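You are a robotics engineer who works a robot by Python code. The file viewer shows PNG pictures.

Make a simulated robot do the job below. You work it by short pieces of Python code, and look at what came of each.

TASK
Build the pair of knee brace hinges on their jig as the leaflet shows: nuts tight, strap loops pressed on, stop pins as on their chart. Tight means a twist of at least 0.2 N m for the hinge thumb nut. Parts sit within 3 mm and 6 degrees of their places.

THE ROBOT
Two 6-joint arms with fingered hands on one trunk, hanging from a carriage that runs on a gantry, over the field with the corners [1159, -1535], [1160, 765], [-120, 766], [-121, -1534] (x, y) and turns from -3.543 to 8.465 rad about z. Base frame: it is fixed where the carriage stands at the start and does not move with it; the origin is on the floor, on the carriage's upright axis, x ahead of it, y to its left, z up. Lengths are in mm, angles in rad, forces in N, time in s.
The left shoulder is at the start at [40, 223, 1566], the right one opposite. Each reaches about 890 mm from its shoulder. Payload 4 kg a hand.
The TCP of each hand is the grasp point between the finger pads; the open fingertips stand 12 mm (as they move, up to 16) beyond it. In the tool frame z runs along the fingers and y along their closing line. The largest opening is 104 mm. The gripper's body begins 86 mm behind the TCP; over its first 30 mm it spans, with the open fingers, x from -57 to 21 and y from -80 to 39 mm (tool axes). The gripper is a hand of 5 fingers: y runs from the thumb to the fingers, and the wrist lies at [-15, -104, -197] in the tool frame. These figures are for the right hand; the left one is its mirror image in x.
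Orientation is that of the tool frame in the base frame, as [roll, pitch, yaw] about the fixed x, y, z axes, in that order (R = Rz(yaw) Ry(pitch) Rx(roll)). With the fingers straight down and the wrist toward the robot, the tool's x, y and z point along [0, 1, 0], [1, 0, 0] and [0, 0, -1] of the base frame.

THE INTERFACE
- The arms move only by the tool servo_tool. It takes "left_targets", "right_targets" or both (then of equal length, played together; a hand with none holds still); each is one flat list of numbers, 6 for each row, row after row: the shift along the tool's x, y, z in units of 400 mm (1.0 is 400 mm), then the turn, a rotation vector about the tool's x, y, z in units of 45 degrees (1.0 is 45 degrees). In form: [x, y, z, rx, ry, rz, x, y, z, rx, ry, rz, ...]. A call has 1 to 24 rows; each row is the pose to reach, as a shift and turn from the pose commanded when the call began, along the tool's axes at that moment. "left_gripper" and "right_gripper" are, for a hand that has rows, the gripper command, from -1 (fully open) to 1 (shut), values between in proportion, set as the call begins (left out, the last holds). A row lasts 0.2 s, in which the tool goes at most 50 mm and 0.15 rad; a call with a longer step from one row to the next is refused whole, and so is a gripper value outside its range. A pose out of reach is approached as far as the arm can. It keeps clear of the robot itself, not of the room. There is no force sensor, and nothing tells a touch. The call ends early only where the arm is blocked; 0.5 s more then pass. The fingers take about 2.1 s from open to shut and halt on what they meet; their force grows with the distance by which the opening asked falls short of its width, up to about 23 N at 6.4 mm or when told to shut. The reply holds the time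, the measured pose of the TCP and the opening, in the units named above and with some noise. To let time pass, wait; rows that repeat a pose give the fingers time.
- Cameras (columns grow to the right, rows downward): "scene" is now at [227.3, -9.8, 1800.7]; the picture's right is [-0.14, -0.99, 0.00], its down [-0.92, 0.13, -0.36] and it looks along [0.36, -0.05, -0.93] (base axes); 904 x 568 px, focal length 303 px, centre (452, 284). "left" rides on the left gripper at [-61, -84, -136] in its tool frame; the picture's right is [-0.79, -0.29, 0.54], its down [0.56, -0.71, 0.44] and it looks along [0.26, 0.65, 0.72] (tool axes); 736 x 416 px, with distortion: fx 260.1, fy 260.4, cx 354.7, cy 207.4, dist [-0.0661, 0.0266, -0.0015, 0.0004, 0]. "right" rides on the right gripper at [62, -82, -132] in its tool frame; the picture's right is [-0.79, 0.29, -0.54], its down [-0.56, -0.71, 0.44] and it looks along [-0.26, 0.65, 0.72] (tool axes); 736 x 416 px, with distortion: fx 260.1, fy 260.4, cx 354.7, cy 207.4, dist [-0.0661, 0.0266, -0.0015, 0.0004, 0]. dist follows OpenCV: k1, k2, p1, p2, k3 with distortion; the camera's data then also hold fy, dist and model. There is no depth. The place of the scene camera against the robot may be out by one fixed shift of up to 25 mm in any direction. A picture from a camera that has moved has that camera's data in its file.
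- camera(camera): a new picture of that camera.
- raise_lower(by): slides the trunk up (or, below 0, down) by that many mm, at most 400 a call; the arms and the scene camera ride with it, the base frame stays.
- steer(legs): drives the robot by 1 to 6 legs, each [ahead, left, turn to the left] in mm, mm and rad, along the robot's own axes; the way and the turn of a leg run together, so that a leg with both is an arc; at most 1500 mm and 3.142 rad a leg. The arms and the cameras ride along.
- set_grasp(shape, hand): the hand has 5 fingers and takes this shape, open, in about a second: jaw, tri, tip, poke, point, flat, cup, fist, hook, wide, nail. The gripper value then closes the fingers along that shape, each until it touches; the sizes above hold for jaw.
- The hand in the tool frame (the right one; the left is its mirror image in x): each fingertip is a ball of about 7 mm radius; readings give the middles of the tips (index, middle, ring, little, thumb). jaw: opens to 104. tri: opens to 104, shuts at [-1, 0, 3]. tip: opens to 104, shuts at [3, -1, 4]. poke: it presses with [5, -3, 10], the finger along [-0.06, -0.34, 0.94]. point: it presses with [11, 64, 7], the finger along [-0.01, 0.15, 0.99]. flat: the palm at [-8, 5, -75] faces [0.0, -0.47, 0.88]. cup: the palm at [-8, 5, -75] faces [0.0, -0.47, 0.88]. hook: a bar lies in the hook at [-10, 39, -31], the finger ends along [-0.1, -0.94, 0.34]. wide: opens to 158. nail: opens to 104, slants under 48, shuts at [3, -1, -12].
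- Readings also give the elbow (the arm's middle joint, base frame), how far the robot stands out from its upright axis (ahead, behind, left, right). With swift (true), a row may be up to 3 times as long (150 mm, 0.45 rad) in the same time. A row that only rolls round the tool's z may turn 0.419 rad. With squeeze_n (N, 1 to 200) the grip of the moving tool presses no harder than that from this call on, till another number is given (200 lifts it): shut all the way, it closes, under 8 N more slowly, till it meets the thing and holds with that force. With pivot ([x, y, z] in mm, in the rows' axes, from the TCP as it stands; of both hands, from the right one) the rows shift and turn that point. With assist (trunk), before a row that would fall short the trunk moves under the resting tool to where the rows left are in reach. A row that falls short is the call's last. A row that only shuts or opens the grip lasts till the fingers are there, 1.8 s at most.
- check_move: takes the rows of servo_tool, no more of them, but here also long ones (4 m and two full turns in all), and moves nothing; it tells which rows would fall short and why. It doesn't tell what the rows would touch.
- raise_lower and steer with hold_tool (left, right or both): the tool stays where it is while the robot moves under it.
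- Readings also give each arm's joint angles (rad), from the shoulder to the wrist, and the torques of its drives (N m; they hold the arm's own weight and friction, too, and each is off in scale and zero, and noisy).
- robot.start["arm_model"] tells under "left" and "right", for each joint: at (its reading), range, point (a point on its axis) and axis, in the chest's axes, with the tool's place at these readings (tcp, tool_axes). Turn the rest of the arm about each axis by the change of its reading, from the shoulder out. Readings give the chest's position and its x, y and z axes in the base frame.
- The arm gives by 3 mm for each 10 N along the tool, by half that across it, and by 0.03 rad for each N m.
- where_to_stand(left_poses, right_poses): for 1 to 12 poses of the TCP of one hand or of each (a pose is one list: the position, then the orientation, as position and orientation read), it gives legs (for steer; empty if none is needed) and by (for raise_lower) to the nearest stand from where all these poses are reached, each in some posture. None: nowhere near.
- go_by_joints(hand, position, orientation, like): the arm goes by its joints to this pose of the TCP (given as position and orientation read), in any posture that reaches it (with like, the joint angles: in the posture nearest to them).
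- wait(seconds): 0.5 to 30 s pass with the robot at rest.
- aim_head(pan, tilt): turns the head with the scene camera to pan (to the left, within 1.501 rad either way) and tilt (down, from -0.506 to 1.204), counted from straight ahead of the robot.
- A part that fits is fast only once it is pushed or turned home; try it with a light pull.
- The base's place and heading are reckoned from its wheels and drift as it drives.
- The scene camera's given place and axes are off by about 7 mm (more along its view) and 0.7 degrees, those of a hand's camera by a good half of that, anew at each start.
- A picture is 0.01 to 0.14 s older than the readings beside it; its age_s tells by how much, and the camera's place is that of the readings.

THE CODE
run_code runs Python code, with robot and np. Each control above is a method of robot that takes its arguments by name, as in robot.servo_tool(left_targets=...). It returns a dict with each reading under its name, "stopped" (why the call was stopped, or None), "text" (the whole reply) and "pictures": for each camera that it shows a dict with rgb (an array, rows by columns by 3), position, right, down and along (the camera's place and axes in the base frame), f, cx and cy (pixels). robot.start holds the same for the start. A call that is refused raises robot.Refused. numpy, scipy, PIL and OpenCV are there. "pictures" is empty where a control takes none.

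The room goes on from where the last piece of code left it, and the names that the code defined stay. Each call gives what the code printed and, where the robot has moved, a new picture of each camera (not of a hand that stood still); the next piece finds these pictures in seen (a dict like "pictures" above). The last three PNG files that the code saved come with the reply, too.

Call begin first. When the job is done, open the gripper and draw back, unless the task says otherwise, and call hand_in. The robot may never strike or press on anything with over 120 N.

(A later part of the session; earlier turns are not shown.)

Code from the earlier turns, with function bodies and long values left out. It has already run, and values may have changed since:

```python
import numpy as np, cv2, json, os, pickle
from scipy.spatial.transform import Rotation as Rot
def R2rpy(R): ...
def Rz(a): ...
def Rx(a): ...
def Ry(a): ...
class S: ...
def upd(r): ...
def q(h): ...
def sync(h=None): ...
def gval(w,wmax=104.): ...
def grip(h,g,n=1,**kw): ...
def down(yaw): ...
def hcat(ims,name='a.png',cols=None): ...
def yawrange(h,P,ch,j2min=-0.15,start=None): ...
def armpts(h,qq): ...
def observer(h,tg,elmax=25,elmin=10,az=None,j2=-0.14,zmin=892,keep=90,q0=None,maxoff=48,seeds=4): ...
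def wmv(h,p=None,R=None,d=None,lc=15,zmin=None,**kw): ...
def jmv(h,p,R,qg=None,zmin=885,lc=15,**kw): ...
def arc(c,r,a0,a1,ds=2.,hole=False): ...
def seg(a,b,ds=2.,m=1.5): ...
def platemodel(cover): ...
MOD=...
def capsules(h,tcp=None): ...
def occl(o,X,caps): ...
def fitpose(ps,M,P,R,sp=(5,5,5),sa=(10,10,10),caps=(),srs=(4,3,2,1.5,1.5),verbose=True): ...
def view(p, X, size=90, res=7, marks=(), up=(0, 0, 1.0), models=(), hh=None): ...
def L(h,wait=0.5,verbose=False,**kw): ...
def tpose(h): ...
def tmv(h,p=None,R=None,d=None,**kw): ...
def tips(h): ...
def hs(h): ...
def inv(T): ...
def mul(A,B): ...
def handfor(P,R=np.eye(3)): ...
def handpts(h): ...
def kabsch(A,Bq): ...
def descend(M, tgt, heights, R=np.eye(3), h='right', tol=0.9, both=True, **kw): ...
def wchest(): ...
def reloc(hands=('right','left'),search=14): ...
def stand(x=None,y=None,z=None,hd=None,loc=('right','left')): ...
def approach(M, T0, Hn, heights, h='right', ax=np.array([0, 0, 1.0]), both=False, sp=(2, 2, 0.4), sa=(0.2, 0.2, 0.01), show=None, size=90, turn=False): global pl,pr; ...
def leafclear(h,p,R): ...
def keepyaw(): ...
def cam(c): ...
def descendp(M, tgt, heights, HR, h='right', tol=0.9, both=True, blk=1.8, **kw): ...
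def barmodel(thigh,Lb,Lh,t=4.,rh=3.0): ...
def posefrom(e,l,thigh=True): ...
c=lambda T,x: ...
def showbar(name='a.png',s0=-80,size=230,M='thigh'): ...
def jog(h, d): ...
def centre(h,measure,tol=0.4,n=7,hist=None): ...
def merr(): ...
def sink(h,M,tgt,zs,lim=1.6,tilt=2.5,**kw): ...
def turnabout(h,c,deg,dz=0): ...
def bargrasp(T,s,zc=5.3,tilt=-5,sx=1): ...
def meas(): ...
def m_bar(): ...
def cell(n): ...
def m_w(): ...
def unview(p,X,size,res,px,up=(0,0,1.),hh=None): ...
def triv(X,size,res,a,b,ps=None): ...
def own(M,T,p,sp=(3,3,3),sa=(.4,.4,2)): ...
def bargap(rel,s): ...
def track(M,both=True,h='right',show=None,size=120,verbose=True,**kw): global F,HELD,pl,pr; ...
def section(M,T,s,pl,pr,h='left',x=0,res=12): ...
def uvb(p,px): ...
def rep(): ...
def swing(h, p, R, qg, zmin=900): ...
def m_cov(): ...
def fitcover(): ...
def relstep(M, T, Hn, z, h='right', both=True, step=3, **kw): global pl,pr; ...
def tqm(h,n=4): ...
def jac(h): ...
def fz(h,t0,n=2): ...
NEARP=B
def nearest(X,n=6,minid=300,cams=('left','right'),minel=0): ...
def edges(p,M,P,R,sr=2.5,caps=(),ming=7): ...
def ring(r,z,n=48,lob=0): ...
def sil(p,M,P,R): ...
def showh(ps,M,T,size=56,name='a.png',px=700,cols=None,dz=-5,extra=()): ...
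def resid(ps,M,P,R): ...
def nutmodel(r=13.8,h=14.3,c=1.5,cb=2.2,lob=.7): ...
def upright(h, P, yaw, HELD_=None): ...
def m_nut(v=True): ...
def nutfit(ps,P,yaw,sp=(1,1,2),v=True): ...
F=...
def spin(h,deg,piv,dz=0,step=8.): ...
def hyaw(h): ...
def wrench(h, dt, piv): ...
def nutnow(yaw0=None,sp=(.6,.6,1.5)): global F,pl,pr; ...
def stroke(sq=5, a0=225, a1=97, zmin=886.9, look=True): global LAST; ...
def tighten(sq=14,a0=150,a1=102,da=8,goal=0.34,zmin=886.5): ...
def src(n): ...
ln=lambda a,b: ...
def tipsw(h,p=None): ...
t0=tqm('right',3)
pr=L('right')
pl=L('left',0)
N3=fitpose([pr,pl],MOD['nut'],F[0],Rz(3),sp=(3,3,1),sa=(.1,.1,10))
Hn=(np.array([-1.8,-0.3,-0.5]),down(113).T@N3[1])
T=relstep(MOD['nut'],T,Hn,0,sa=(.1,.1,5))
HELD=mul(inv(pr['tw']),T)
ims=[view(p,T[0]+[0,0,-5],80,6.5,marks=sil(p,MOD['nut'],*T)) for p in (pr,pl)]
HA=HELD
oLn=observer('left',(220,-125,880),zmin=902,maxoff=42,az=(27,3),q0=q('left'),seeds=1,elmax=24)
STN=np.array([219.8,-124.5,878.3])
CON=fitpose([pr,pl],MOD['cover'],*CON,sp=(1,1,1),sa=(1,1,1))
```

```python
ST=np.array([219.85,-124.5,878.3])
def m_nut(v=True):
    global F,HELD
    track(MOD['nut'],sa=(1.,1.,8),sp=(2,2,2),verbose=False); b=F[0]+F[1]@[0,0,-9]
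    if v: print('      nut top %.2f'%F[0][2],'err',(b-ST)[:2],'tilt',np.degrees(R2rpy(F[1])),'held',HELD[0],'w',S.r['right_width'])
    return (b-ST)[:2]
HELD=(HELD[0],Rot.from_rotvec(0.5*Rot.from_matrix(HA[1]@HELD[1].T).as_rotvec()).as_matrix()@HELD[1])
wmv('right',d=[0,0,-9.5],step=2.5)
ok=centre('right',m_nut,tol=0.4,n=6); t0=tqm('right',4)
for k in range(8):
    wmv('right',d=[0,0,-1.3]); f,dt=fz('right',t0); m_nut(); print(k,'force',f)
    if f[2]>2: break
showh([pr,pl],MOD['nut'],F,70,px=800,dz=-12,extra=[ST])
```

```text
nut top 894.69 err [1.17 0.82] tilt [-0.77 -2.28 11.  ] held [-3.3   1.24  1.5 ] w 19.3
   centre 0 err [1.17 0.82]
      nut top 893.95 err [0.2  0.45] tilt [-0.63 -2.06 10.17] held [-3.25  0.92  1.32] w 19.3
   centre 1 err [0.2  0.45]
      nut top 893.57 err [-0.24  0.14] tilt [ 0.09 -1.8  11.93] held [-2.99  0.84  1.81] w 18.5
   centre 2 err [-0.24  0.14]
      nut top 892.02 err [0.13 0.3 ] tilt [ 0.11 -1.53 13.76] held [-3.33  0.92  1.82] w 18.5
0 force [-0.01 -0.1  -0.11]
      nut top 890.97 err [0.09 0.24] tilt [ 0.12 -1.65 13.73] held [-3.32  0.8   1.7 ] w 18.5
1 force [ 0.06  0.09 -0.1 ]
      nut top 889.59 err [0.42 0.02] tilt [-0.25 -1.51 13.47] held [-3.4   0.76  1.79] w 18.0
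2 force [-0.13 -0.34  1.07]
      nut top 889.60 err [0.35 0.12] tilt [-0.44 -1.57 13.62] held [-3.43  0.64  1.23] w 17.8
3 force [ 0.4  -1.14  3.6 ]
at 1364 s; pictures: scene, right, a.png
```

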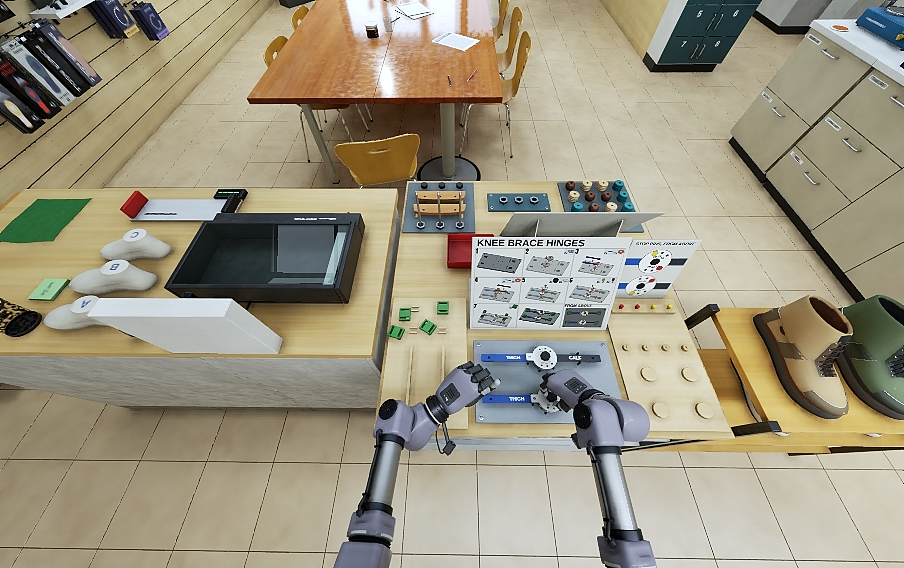

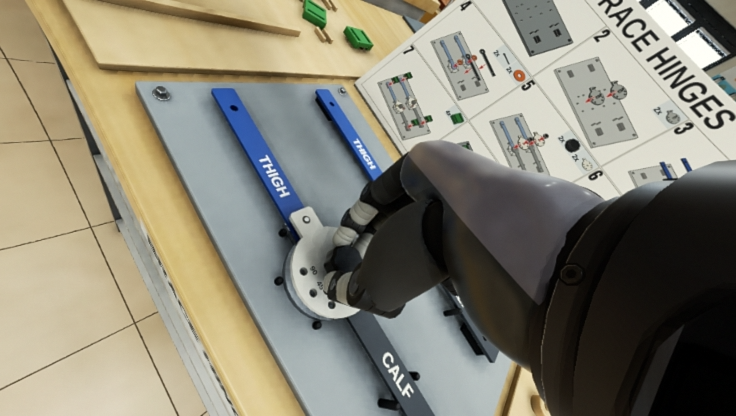

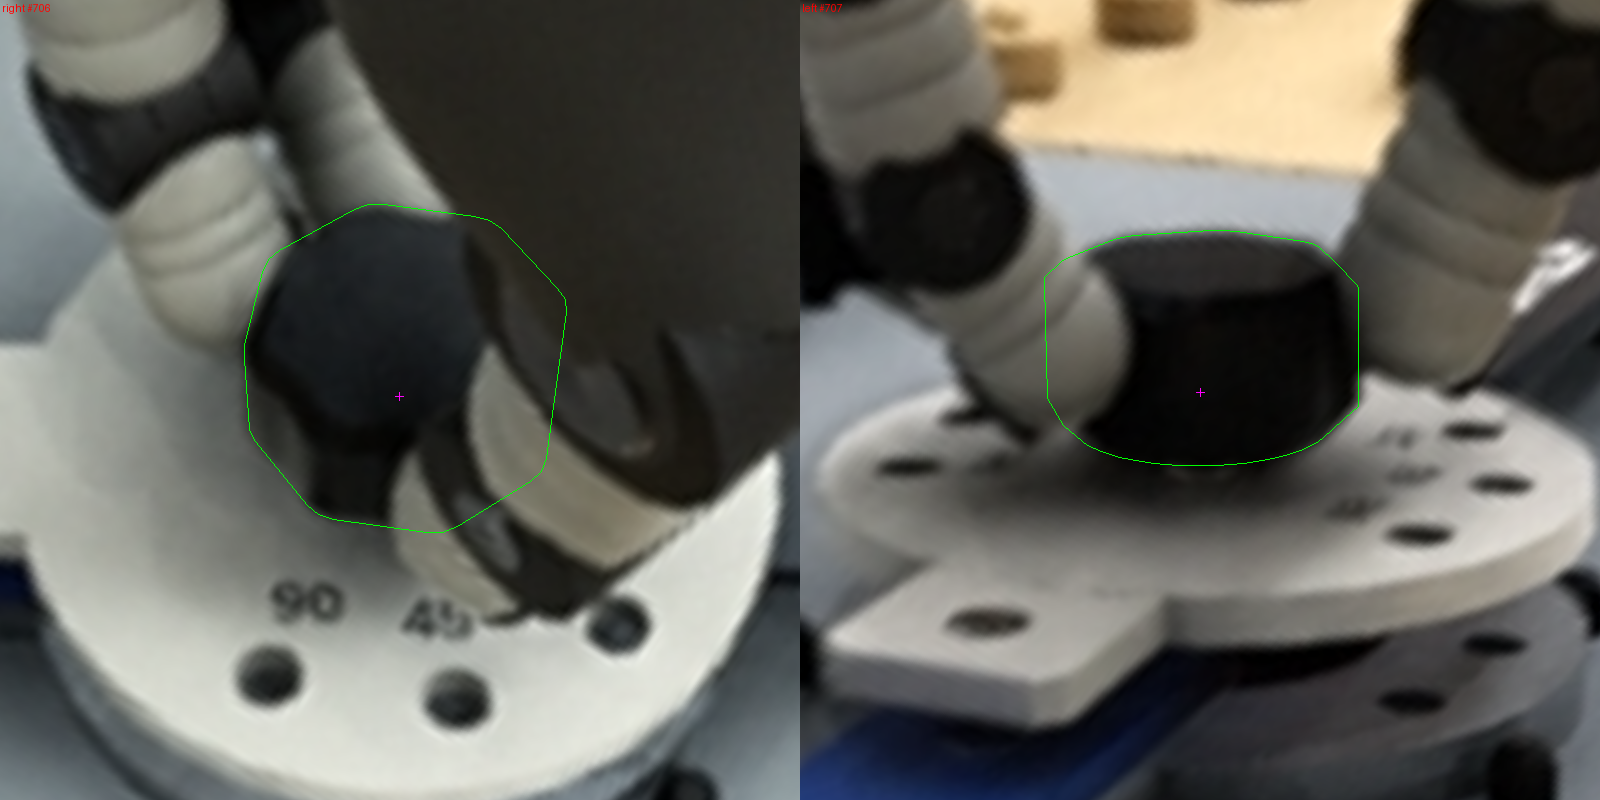

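```python
print(yawrange('right',[220,-124.5,889],wchest()))
P0=(-3.2,0.5)
spin('right',50,P0); nutnow(); spin('right',53,P0); nutnow(); ims=[view(p,F[0]+[0,0,-8],70,6) for p in (pr,pl)]
spin('right',-65,P0,-0.2); nutnow(); spin('right',-63,P0,-0.2); nutnow()
hcat(ims+[view(p,F[0]+[0,0,-8],70,6) for p in (pr,pl)],'a.png',4)
```

```text
[[90, 260]]
   hand yaw 172 nut top 890.10 err [-0.87  0.44] yaw 18.1 res 0.28 in hand [-3.99  0.95 -0.27] w 18.4 lm 0 45
   hand yaw 225 nut top 891.09 err [-1.08  0.89] yaw 22.7 res 0.45 in hand [-9.35 -0.01 -1.96] w 18.6 lm 0 44
   hand yaw 160 nut top 891.10 err [0.49 1.65] yaw 10.9 res 0.24 in hand [-8.48  0.59 -2.02] w 19.1 lm 0 45
   hand yaw 97 nut top 892.09 err [ 0.41 -0.24] yaw 31.6 res 0.30 in hand [-4.74  0.02 -2.19] w 19.6 lm 57 45
at 1374 s; pictures: scene, right, a.png
```

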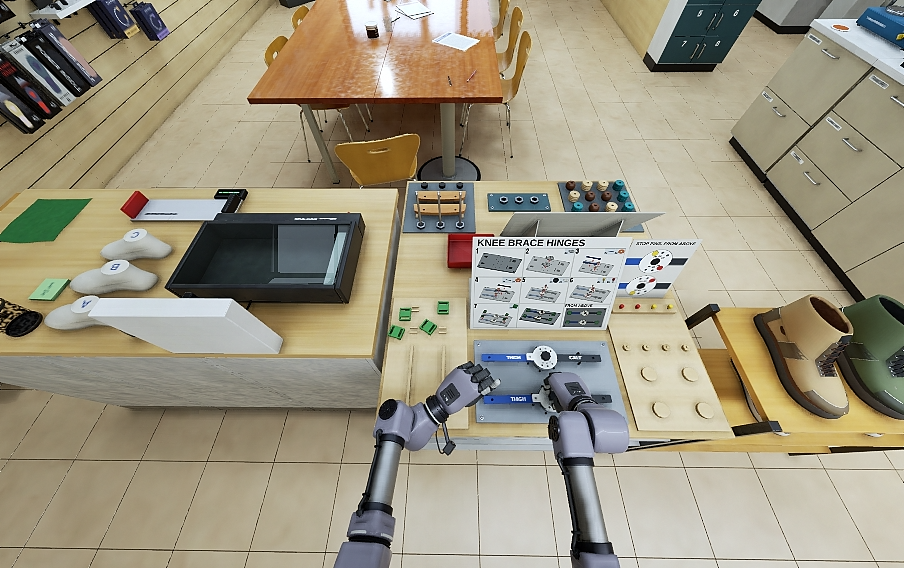

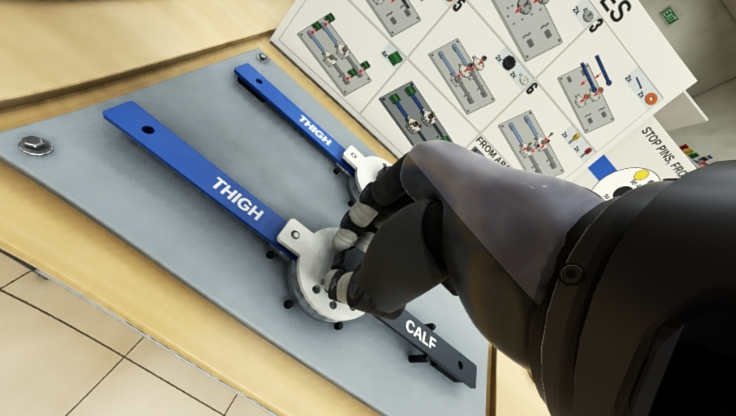

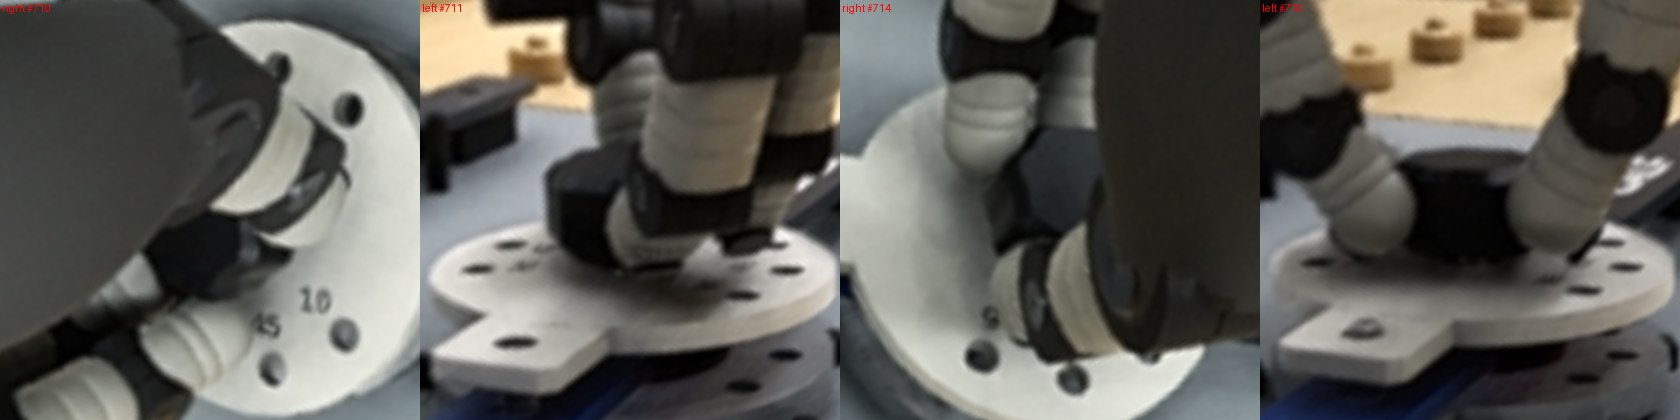

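```python
hs('right')
best=[]
for dx,dy in [(0,0),(3,0),(3,-3),(5,0),(5,3),(0,-3)]:
    T_=fitpose([pr,pl],MOD['nut'],[ST[0]+dx,ST[1]+dy,891.5],Rz(30),sp=(3,3,2),sa=(3,3,15),verbose=False); r_=resid([pr,pl],MOD['nut'],*T_)[0]
    print(dx,dy,T_[0],np.degrees(R2rpy(T_[1])),r_,mul(inv(pr['tw']),T_)[0]); best.append((r_,T_))
T_=min(best,key=lambda a:a[0])[1]
C_=fitpose([pr,pl],MOD['cover'],*CON,sp=(1.5,1.5,1),sa=(1,1,2))
hcat([view(p,ST+[0,0,3],70,11,marks=sil(p,MOD['nut'],*T_)+[ST]) for p in (pr,pl)],'a.png')
hcat([view(p,ST+[0,0,3],70,11) for p in (pr,pl)],'b.png'); print(pr['tw'][0],pr['tw'][0]+pr['tw'][1]@[-3.2,.5,0])
```

```text
right t 1373.8 meas-cmd [-0.92  0.25  1.27] [0.27 0.29 0.24] w 19.6 tq [ 6.92  0.42  7.54 -1.32  0.8  -0.23] tips [[7.0, 13.3, 3.4], [-10.8, 16.7, 3.2], [-0.3, -17.4, 1.8]]
0 0 [ 215.85 -123.28  890.71] [-5.69 -9.9  28.9 ] 0.4047820404533076 [-0.55  2.02 -0.81]
3 0 [ 223.97 -123.49  891.28] [ 0.09  0.91 35.31] 0.2120207141975843 [-8.59  0.8  -1.39]
3 -3 [ 224.   -123.58  891.31] [ 0.41  0.89 35.96] 0.2169951815348187 [-8.6   0.71 -1.42]
5 0 [ 224.01 -123.58  891.35] [ 0.48  1.14 35.83] 0.22521598300983697 [-8.62  0.71 -1.45]
5 3 [ 224.01 -123.55  891.33] [ 0.4   1.15 35.75] 0.22410747684770901 [-8.62  0.73 -1.44]
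0 -3 [ 223.95 -123.64  891.29] [ 0.34  0.71 36.38] 0.2013032930262848 [-8.54  0.65 -1.39]
fit P [ 221.72 -124.76  872.48] tilt/yaw [ 1.12 -0.4  -0.71] sd [0.07 0.07 0.08 0.11 0.14 0.14] n [83, 111] med 0.29
[ 215.55 -125.36  889.9 ] [ 218.66 -124.46  889.9 ]
at 1374 s; pictures: a.png, b.png
```

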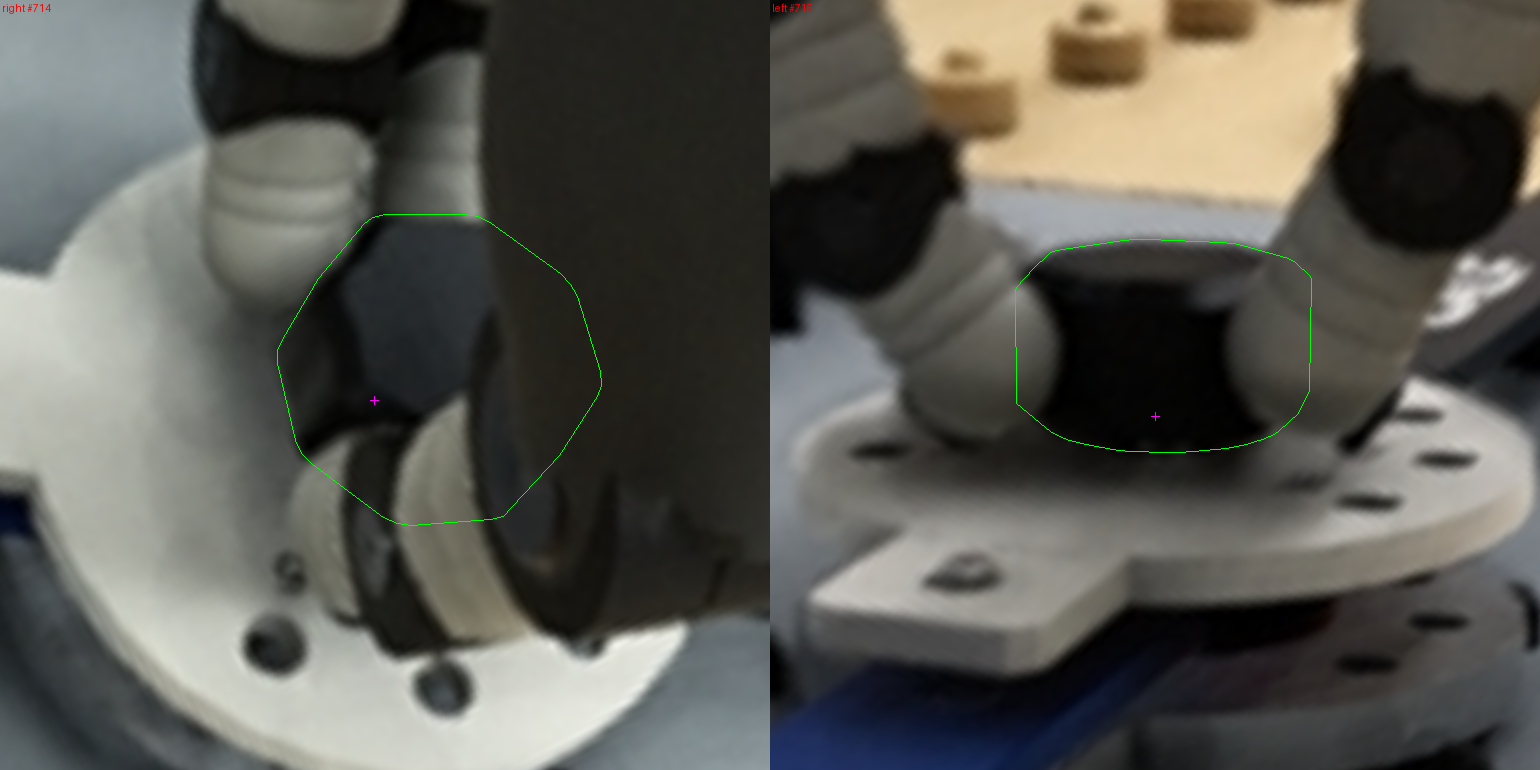

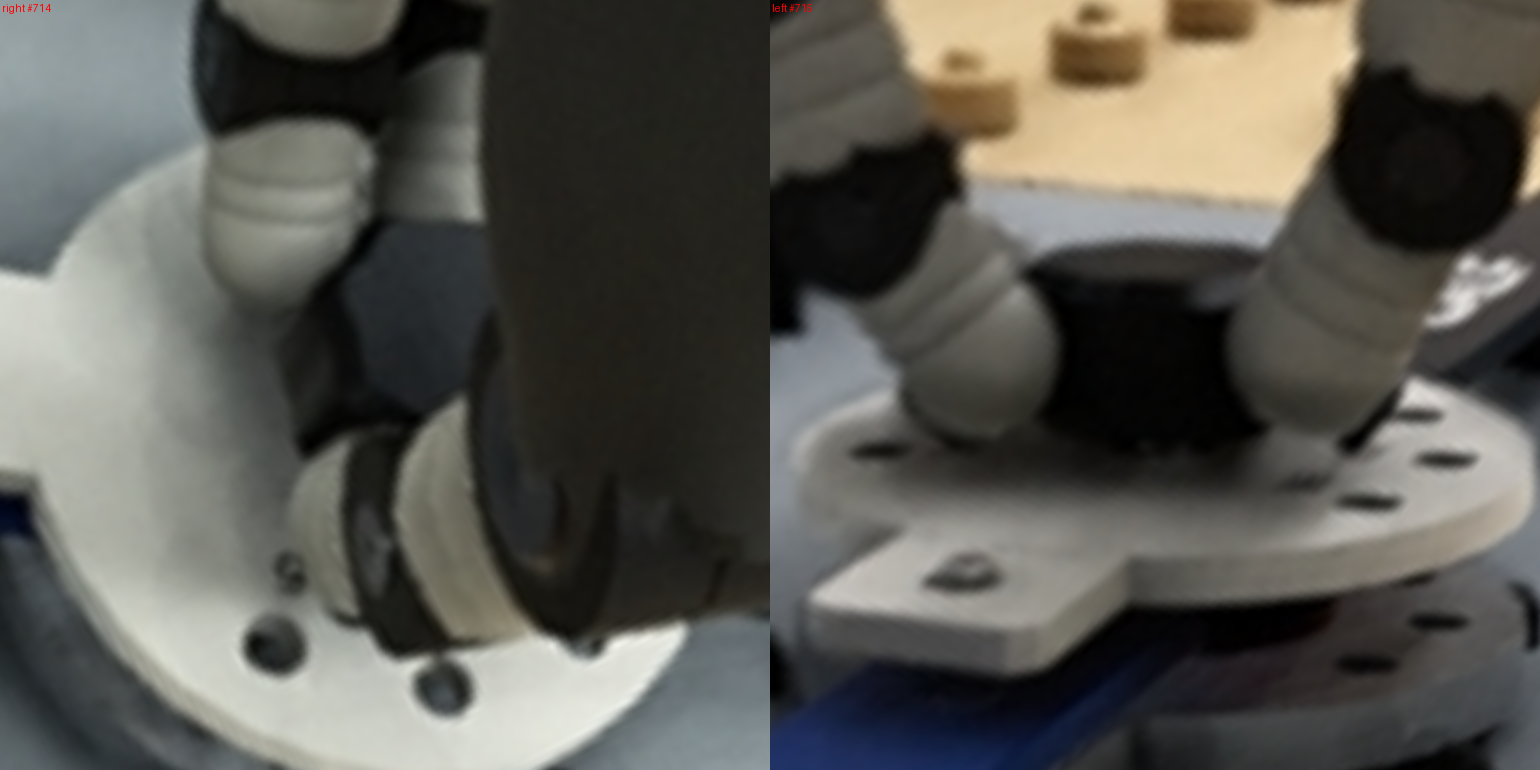

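```python
F=T_; HELD=mul(inv(pr['tw']),F); t1=tqm('right',2)
wmv('right',d=[-2.2,-0.5,0],step=1.2); m_nut(); C_=fitpose([pr,pl],MOD['cover'],*C_,sp=(1.5,1.5,1),sa=(1,1,2)); print(fz('right',t1))
wmv('right',d=[-1.8,0,0],step=1.2); m_nut(); C_=fitpose([pr,pl],MOD['cover'],*C_,sp=(1.5,1.5,1),sa=(1,1,2)); print(fz('right',t1)); hs('right')
hcat([view(p,ST+[0,0,3],70,11,marks=sil(p,MOD['nut'],*F)+[ST]) for p in (pr,pl)],'a.png')
```

```text
nut top 891.29 err [3.75 0.94] tilt [ 0.56  0.78 35.49] held [-9.48  0.78 -0.85] w 18.2
fit P [ 221.55 -124.95  872.32] tilt/yaw [ 1.3  -0.19 -0.9 ] sd [0.07 0.07 0.08 0.12 0.14 0.14] n [81, 115] med 0.33
(array([3.07, 1.6 , 0.21]), array([-0.96, -1.65, -0.64,  0.61, -0.39,  0.1 ]))
      nut top 891.23 err [3.03 0.66] tilt [ 0.87  0.33 36.03] held [-9.89  0.83 -0.78] w 18.1
fit P [ 220.9  -125.35  872.43] tilt/yaw [ 1.9  -0.24 -0.92] sd [0.07 0.07 0.08 0.11 0.14 0.14] n [80, 117] med 0.29
(array([5.46, 1.32, 1.09]), array([-1.1 , -2.94, -1.06,  1.11, -0.45,  0.18]))
right t 1379.2 meas-cmd [1.78 0.45 1.37] [0.11 0.21 0.35] w 17.6 tq [ 5.51 -2.1   6.78 -0.2   0.34 -0.01] tips [[6.9, 11.9, 3.7], [-10.0, 16.6, 3.5], [0.4, -17.0, 3.1]]
at 1379 s; pictures: scene, a.png
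```

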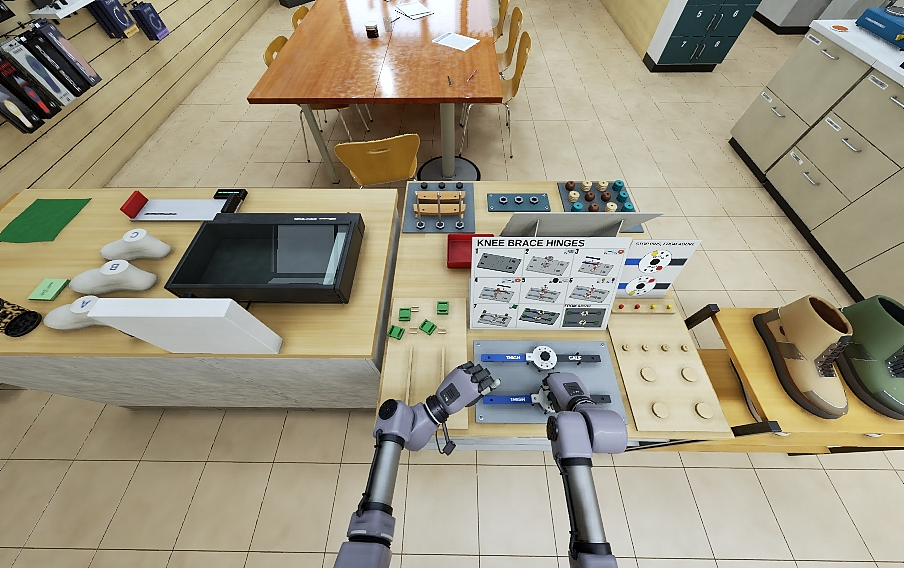

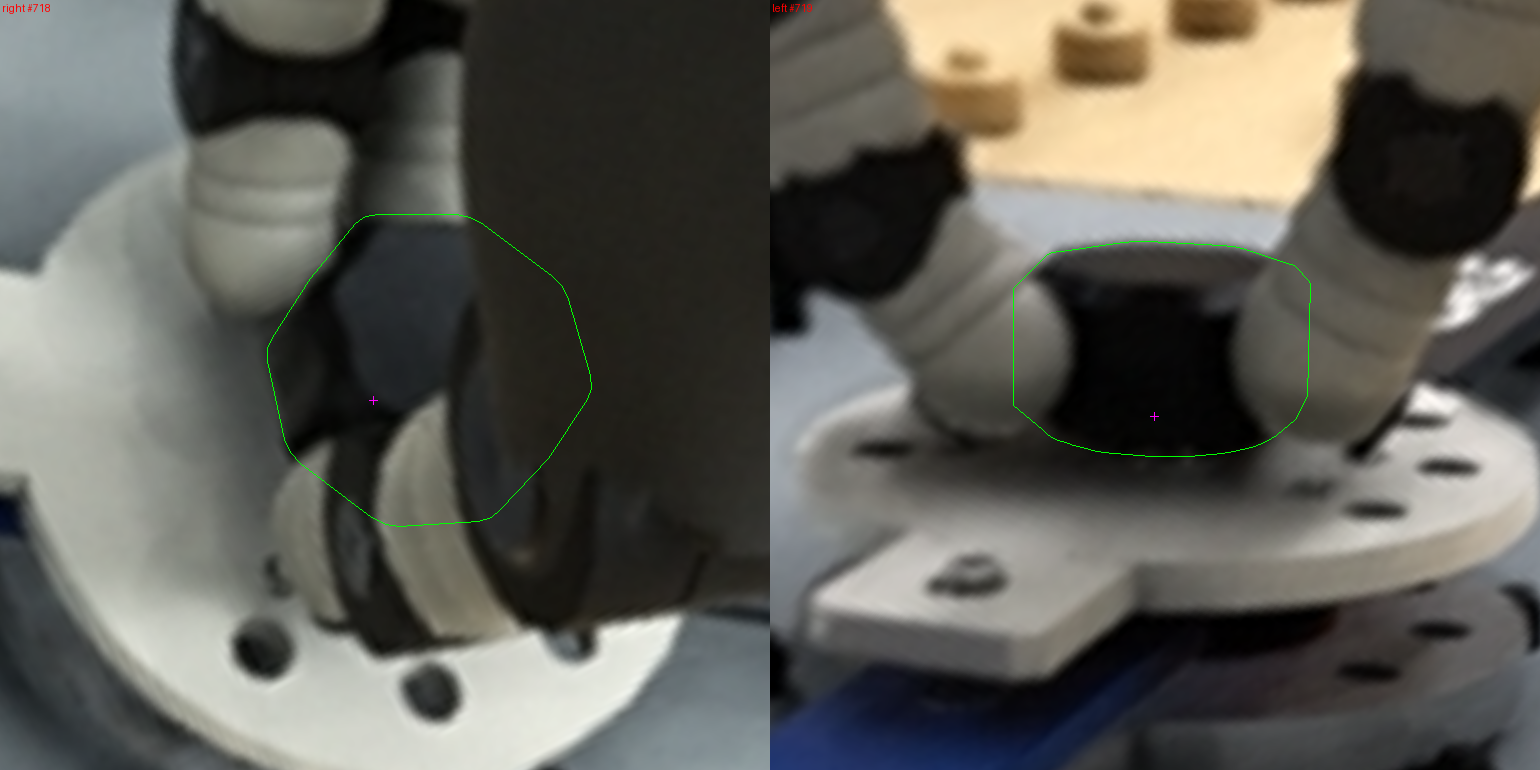

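```python
wmv('right',d=[1.5,0,-0.8]); grip('right',gval(24),squeeze_n=3); grip('right',gval(36)); upd(robot.wait(seconds=0.5))
pr=L('right'); pl=L('left',0); hs('right')
best=[]
for dx,dy,a_ in [(0,0,35),(3,0,35),(1,0,15),(1,0,0)]:
    T_=fitpose([pr,pl],MOD['nut'],[ST[0]+dx,ST[1]+dy,890.5],Rz(a_),sp=(3,3,2),sa=(4,4,15),verbose=False); r_=resid([pr,pl],MOD['nut'],*T_)[0]
    print(dx,dy,T_[0],np.degrees(R2rpy(T_[1])),r_,mul(inv(pr['tw']),T_)[0]); best.append((r_,T_))
F=min(best,key=lambda a:a[0])[1]
C_=fitpose([pr,pl],MOD['cover'],*C_,sp=(1.5,1.5,1),sa=(2,2,2))
hcat([view(p,ST+[0,0,-3],90,9,marks=sil(p,MOD['nut'],*F)+[ST],models=[(MOD['cover'],*C_)]) for p in (pr,pl)],'a.png')
```

```text
right t 1382.9 meas-cmd [ 0.68 -0.25  0.37] [0.1  0.27 0.35] w 35.6 tq [ 6.65 -0.91  7.79 -0.68  0.56 -0.06] tips [[8.6, 25.0, 3.8], [-10.2, 25.1, 3.5], [-0.4, -26.0, 2.7]]
0 0 [ 222.56 -123.36  889.21] [ -1.97 -11.18  38.36] 0.4848373679720225 [-8.66  1.48 -0.22]
3 0 [ 222.55 -123.41  889.24] [ -1.73 -11.18  38.16] 0.4702684729515217 [-8.65  1.43 -0.25]
1 0 [ 222.86 -123.57  891.79] [-0.98  2.44 -5.81] 0.3409930444917918 [-8.94  1.22 -2.8 ]
1 0 [ 223.05 -123.36  891.63] [-0.7   1.99 -6.66] 0.31212670718477015 [-9.16  1.41 -2.64]
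fit P [ 221.12 -124.83  873.97] tilt/yaw [ 2.4  -1.81 -0.58] sd [0.07 0.08 0.13 0.21 0.17 0.15] n [72, 88] med 0.28
at 1383 s; pictures: scene, right, a.png
```

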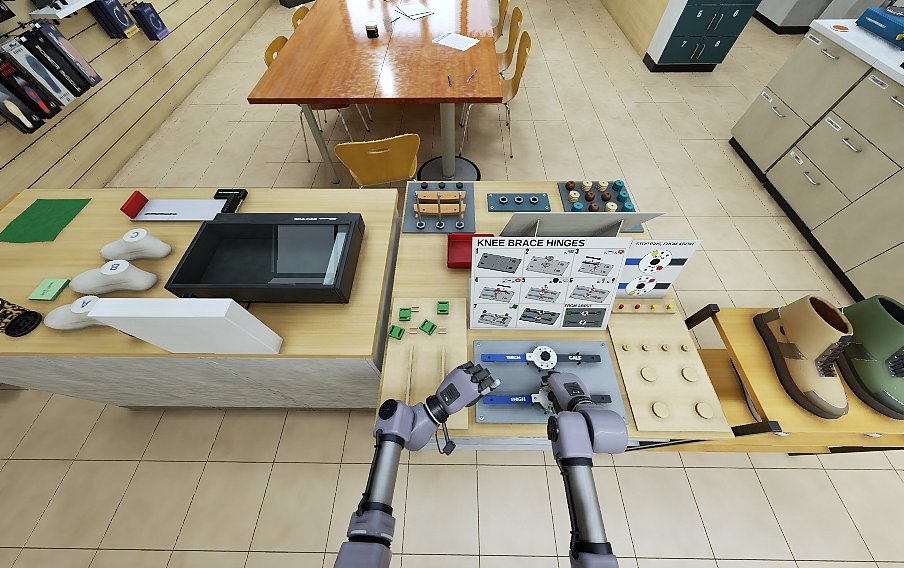

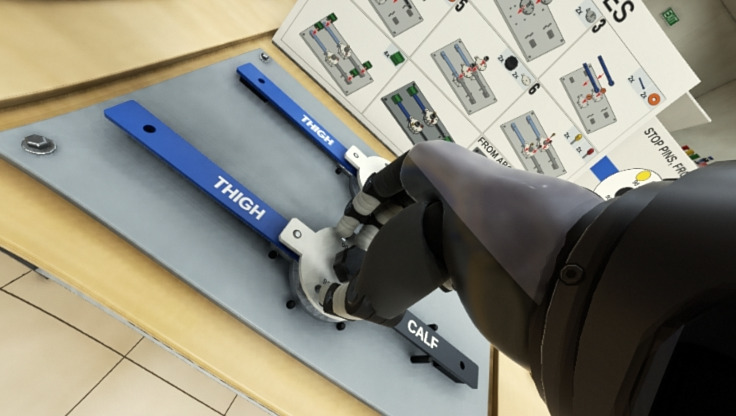

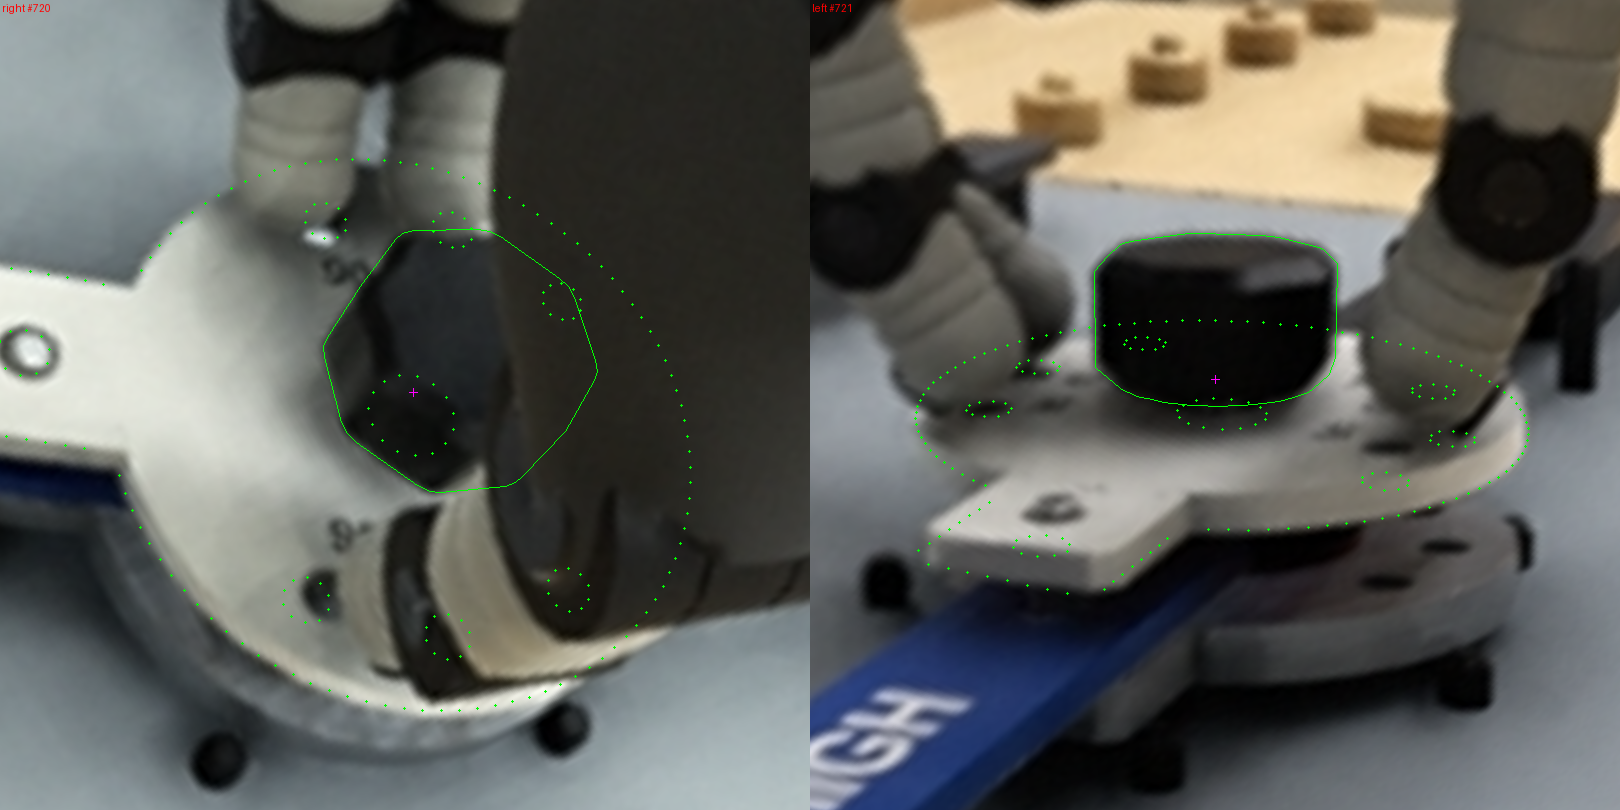

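```python
res_=[]
for dz,rx,ry in [(0,0,0),(2,-3,0),(2,-3,2),(3,-5,2),(2.5,-2,2),(2,-4,1)]:
    T_=fitpose([pr,pl],MOD['cover'],[222,-124,872+dz],Rx(rx)@Ry(ry),sp=(2,2,2),sa=(3,3,2),srs=(3,2,1.5,1.5),verbose=False); r_=resid([pr,pl],MOD['cover'],*T_)[0]
    n_=sum(len(edges(p,MOD['cover'],*T_,1.)[0]) for p in (pr,pl)); print(dz,rx,ry,T_[0],np.degrees(R2rpy(T_[1])),round(r_,2),n_); res_.append((-n_,T_))
C_=min(res_,key=lambda a:a[0])[1]
hcat([view(p,ST+[0,0,-12],120,6.7,marks=sil(p,MOD['nut'],*F),models=[(MOD['cover'],*C_)]) for p in (pr,pl)],'a.png')
hcat([view(p,ST+[0,0,-12],120,6.7) for p in (S.pics[693],pl)],'b.png')
```

```text
0 0 0 [ 221.07 -124.66  872.63] [ 0.56 -0.45 -0.6 ] 0.45 166
2 -3 0 [ 221.15 -124.85  875.52] [-1.46  0.7   1.65] 0.32 216
2 -3 2 [ 221.16 -124.85  875.5 ] [-1.49  0.73  1.66] 0.31 217
3 -5 2 [ 221.16 -124.85  875.5 ] [-1.51  0.72  1.65] 0.31 217
2.5 -2 2 [ 221.15 -124.84  875.49] [-1.49  0.75  1.67] 0.32 216
2 -4 1 [ 221.15 -124.85  875.51] [-1.47  0.71  1.66] 0.32 217
at 1383 s; pictures: a.png, b.png
```

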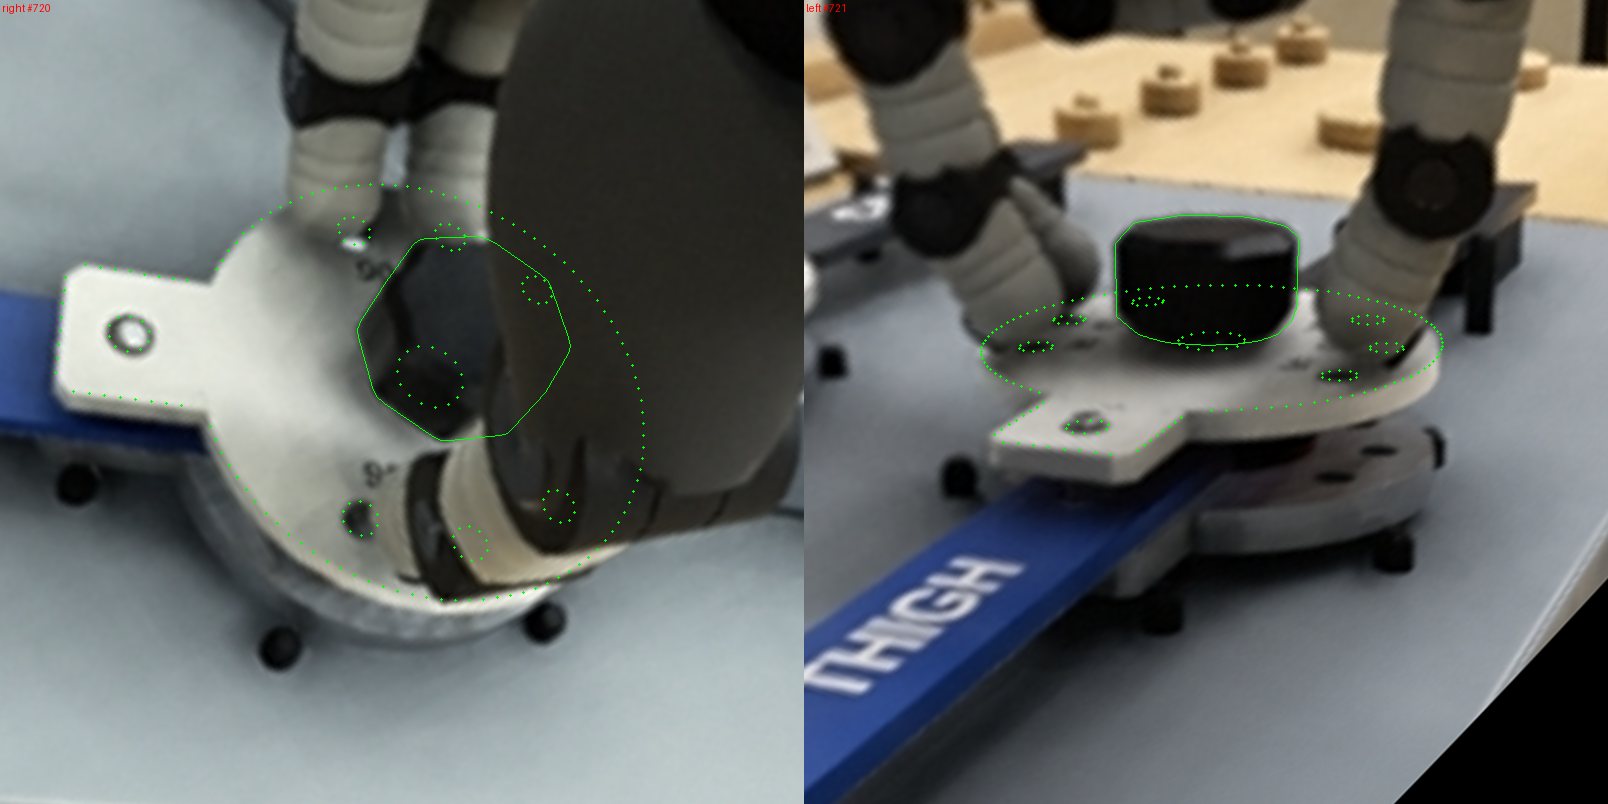

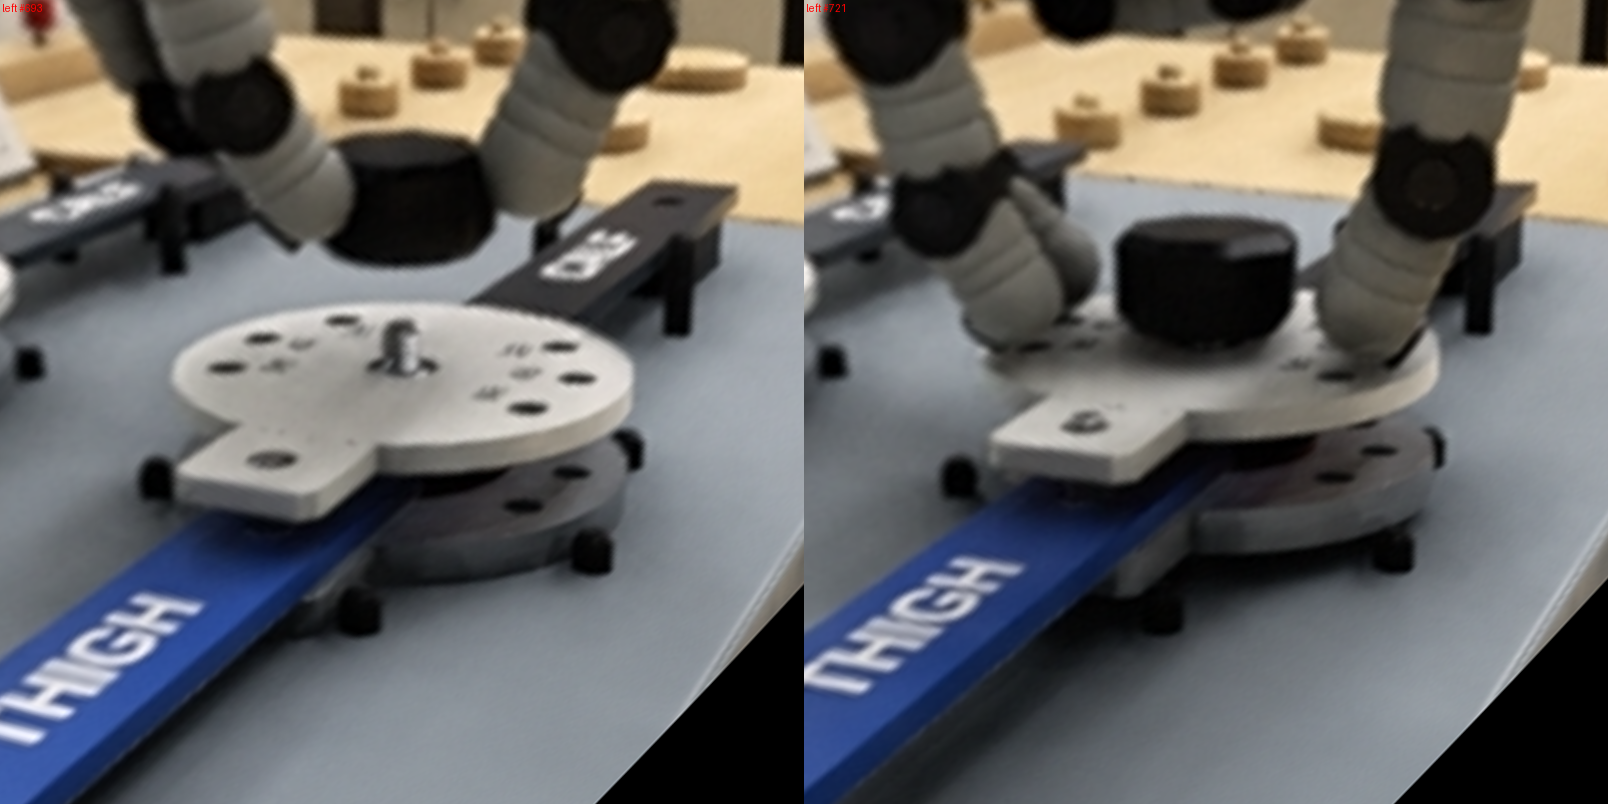

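```python
grip('right',gval(46)); wmv('right',d=[3,0,25],step=6); tmv('right',[250,-105,925],down(100),step=12)
pr=L('right'); pl=L('left',0)
C_=fitpose([pr,pl],MOD['cover'],*C_,sp=(2,2,2),sa=(3,3,2),srs=(3,2,1.5,1.5))
F=fitpose([pr,pl],MOD['nut'],*F,sp=(2,2,2),sa=(3,3,15))
print({k:(v if not hasattr(v,'shape') else v.shape) for k,v in MOD['baserim'].items()},NEARP)
hcat([view(p,ST+[-8,0,-14],130,6.3,marks=sil(p,MOD['nut'],*F),models=[(MOD['cover'],*C_)]) for p in (pr,pl)],'a.png')
hcat([view(p,ST+[-8,0,-14],130,6.3) for p in (pr,pl)],'b.png')
```

```text
fit P [ 220.96 -124.44  875.22] tilt/yaw [-2.6   0.92  1.69] sd [0.05 0.05 0.04 0.07 0.07 0.1 ] n [154, 216] med 0.20
fit P [ 222.04 -123.24  891.95] tilt/yaw [-1.34  1.9  -6.38] sd [0.07 0.09 0.07 0.54 0.43 0.82] n [95, 84] med 0.29
{'E': (39, 5), 't': 6.0} (array([ 220.2 , -124.35,  857.39]), array([[ 1.  ,  0.02, -0.  ],
       [-0.02,  1.  , -0.  ],
       [ 0.  ,  0.  ,  1.  ]]))
at 1387 s; pictures: scene, right, a.png, b.png
```

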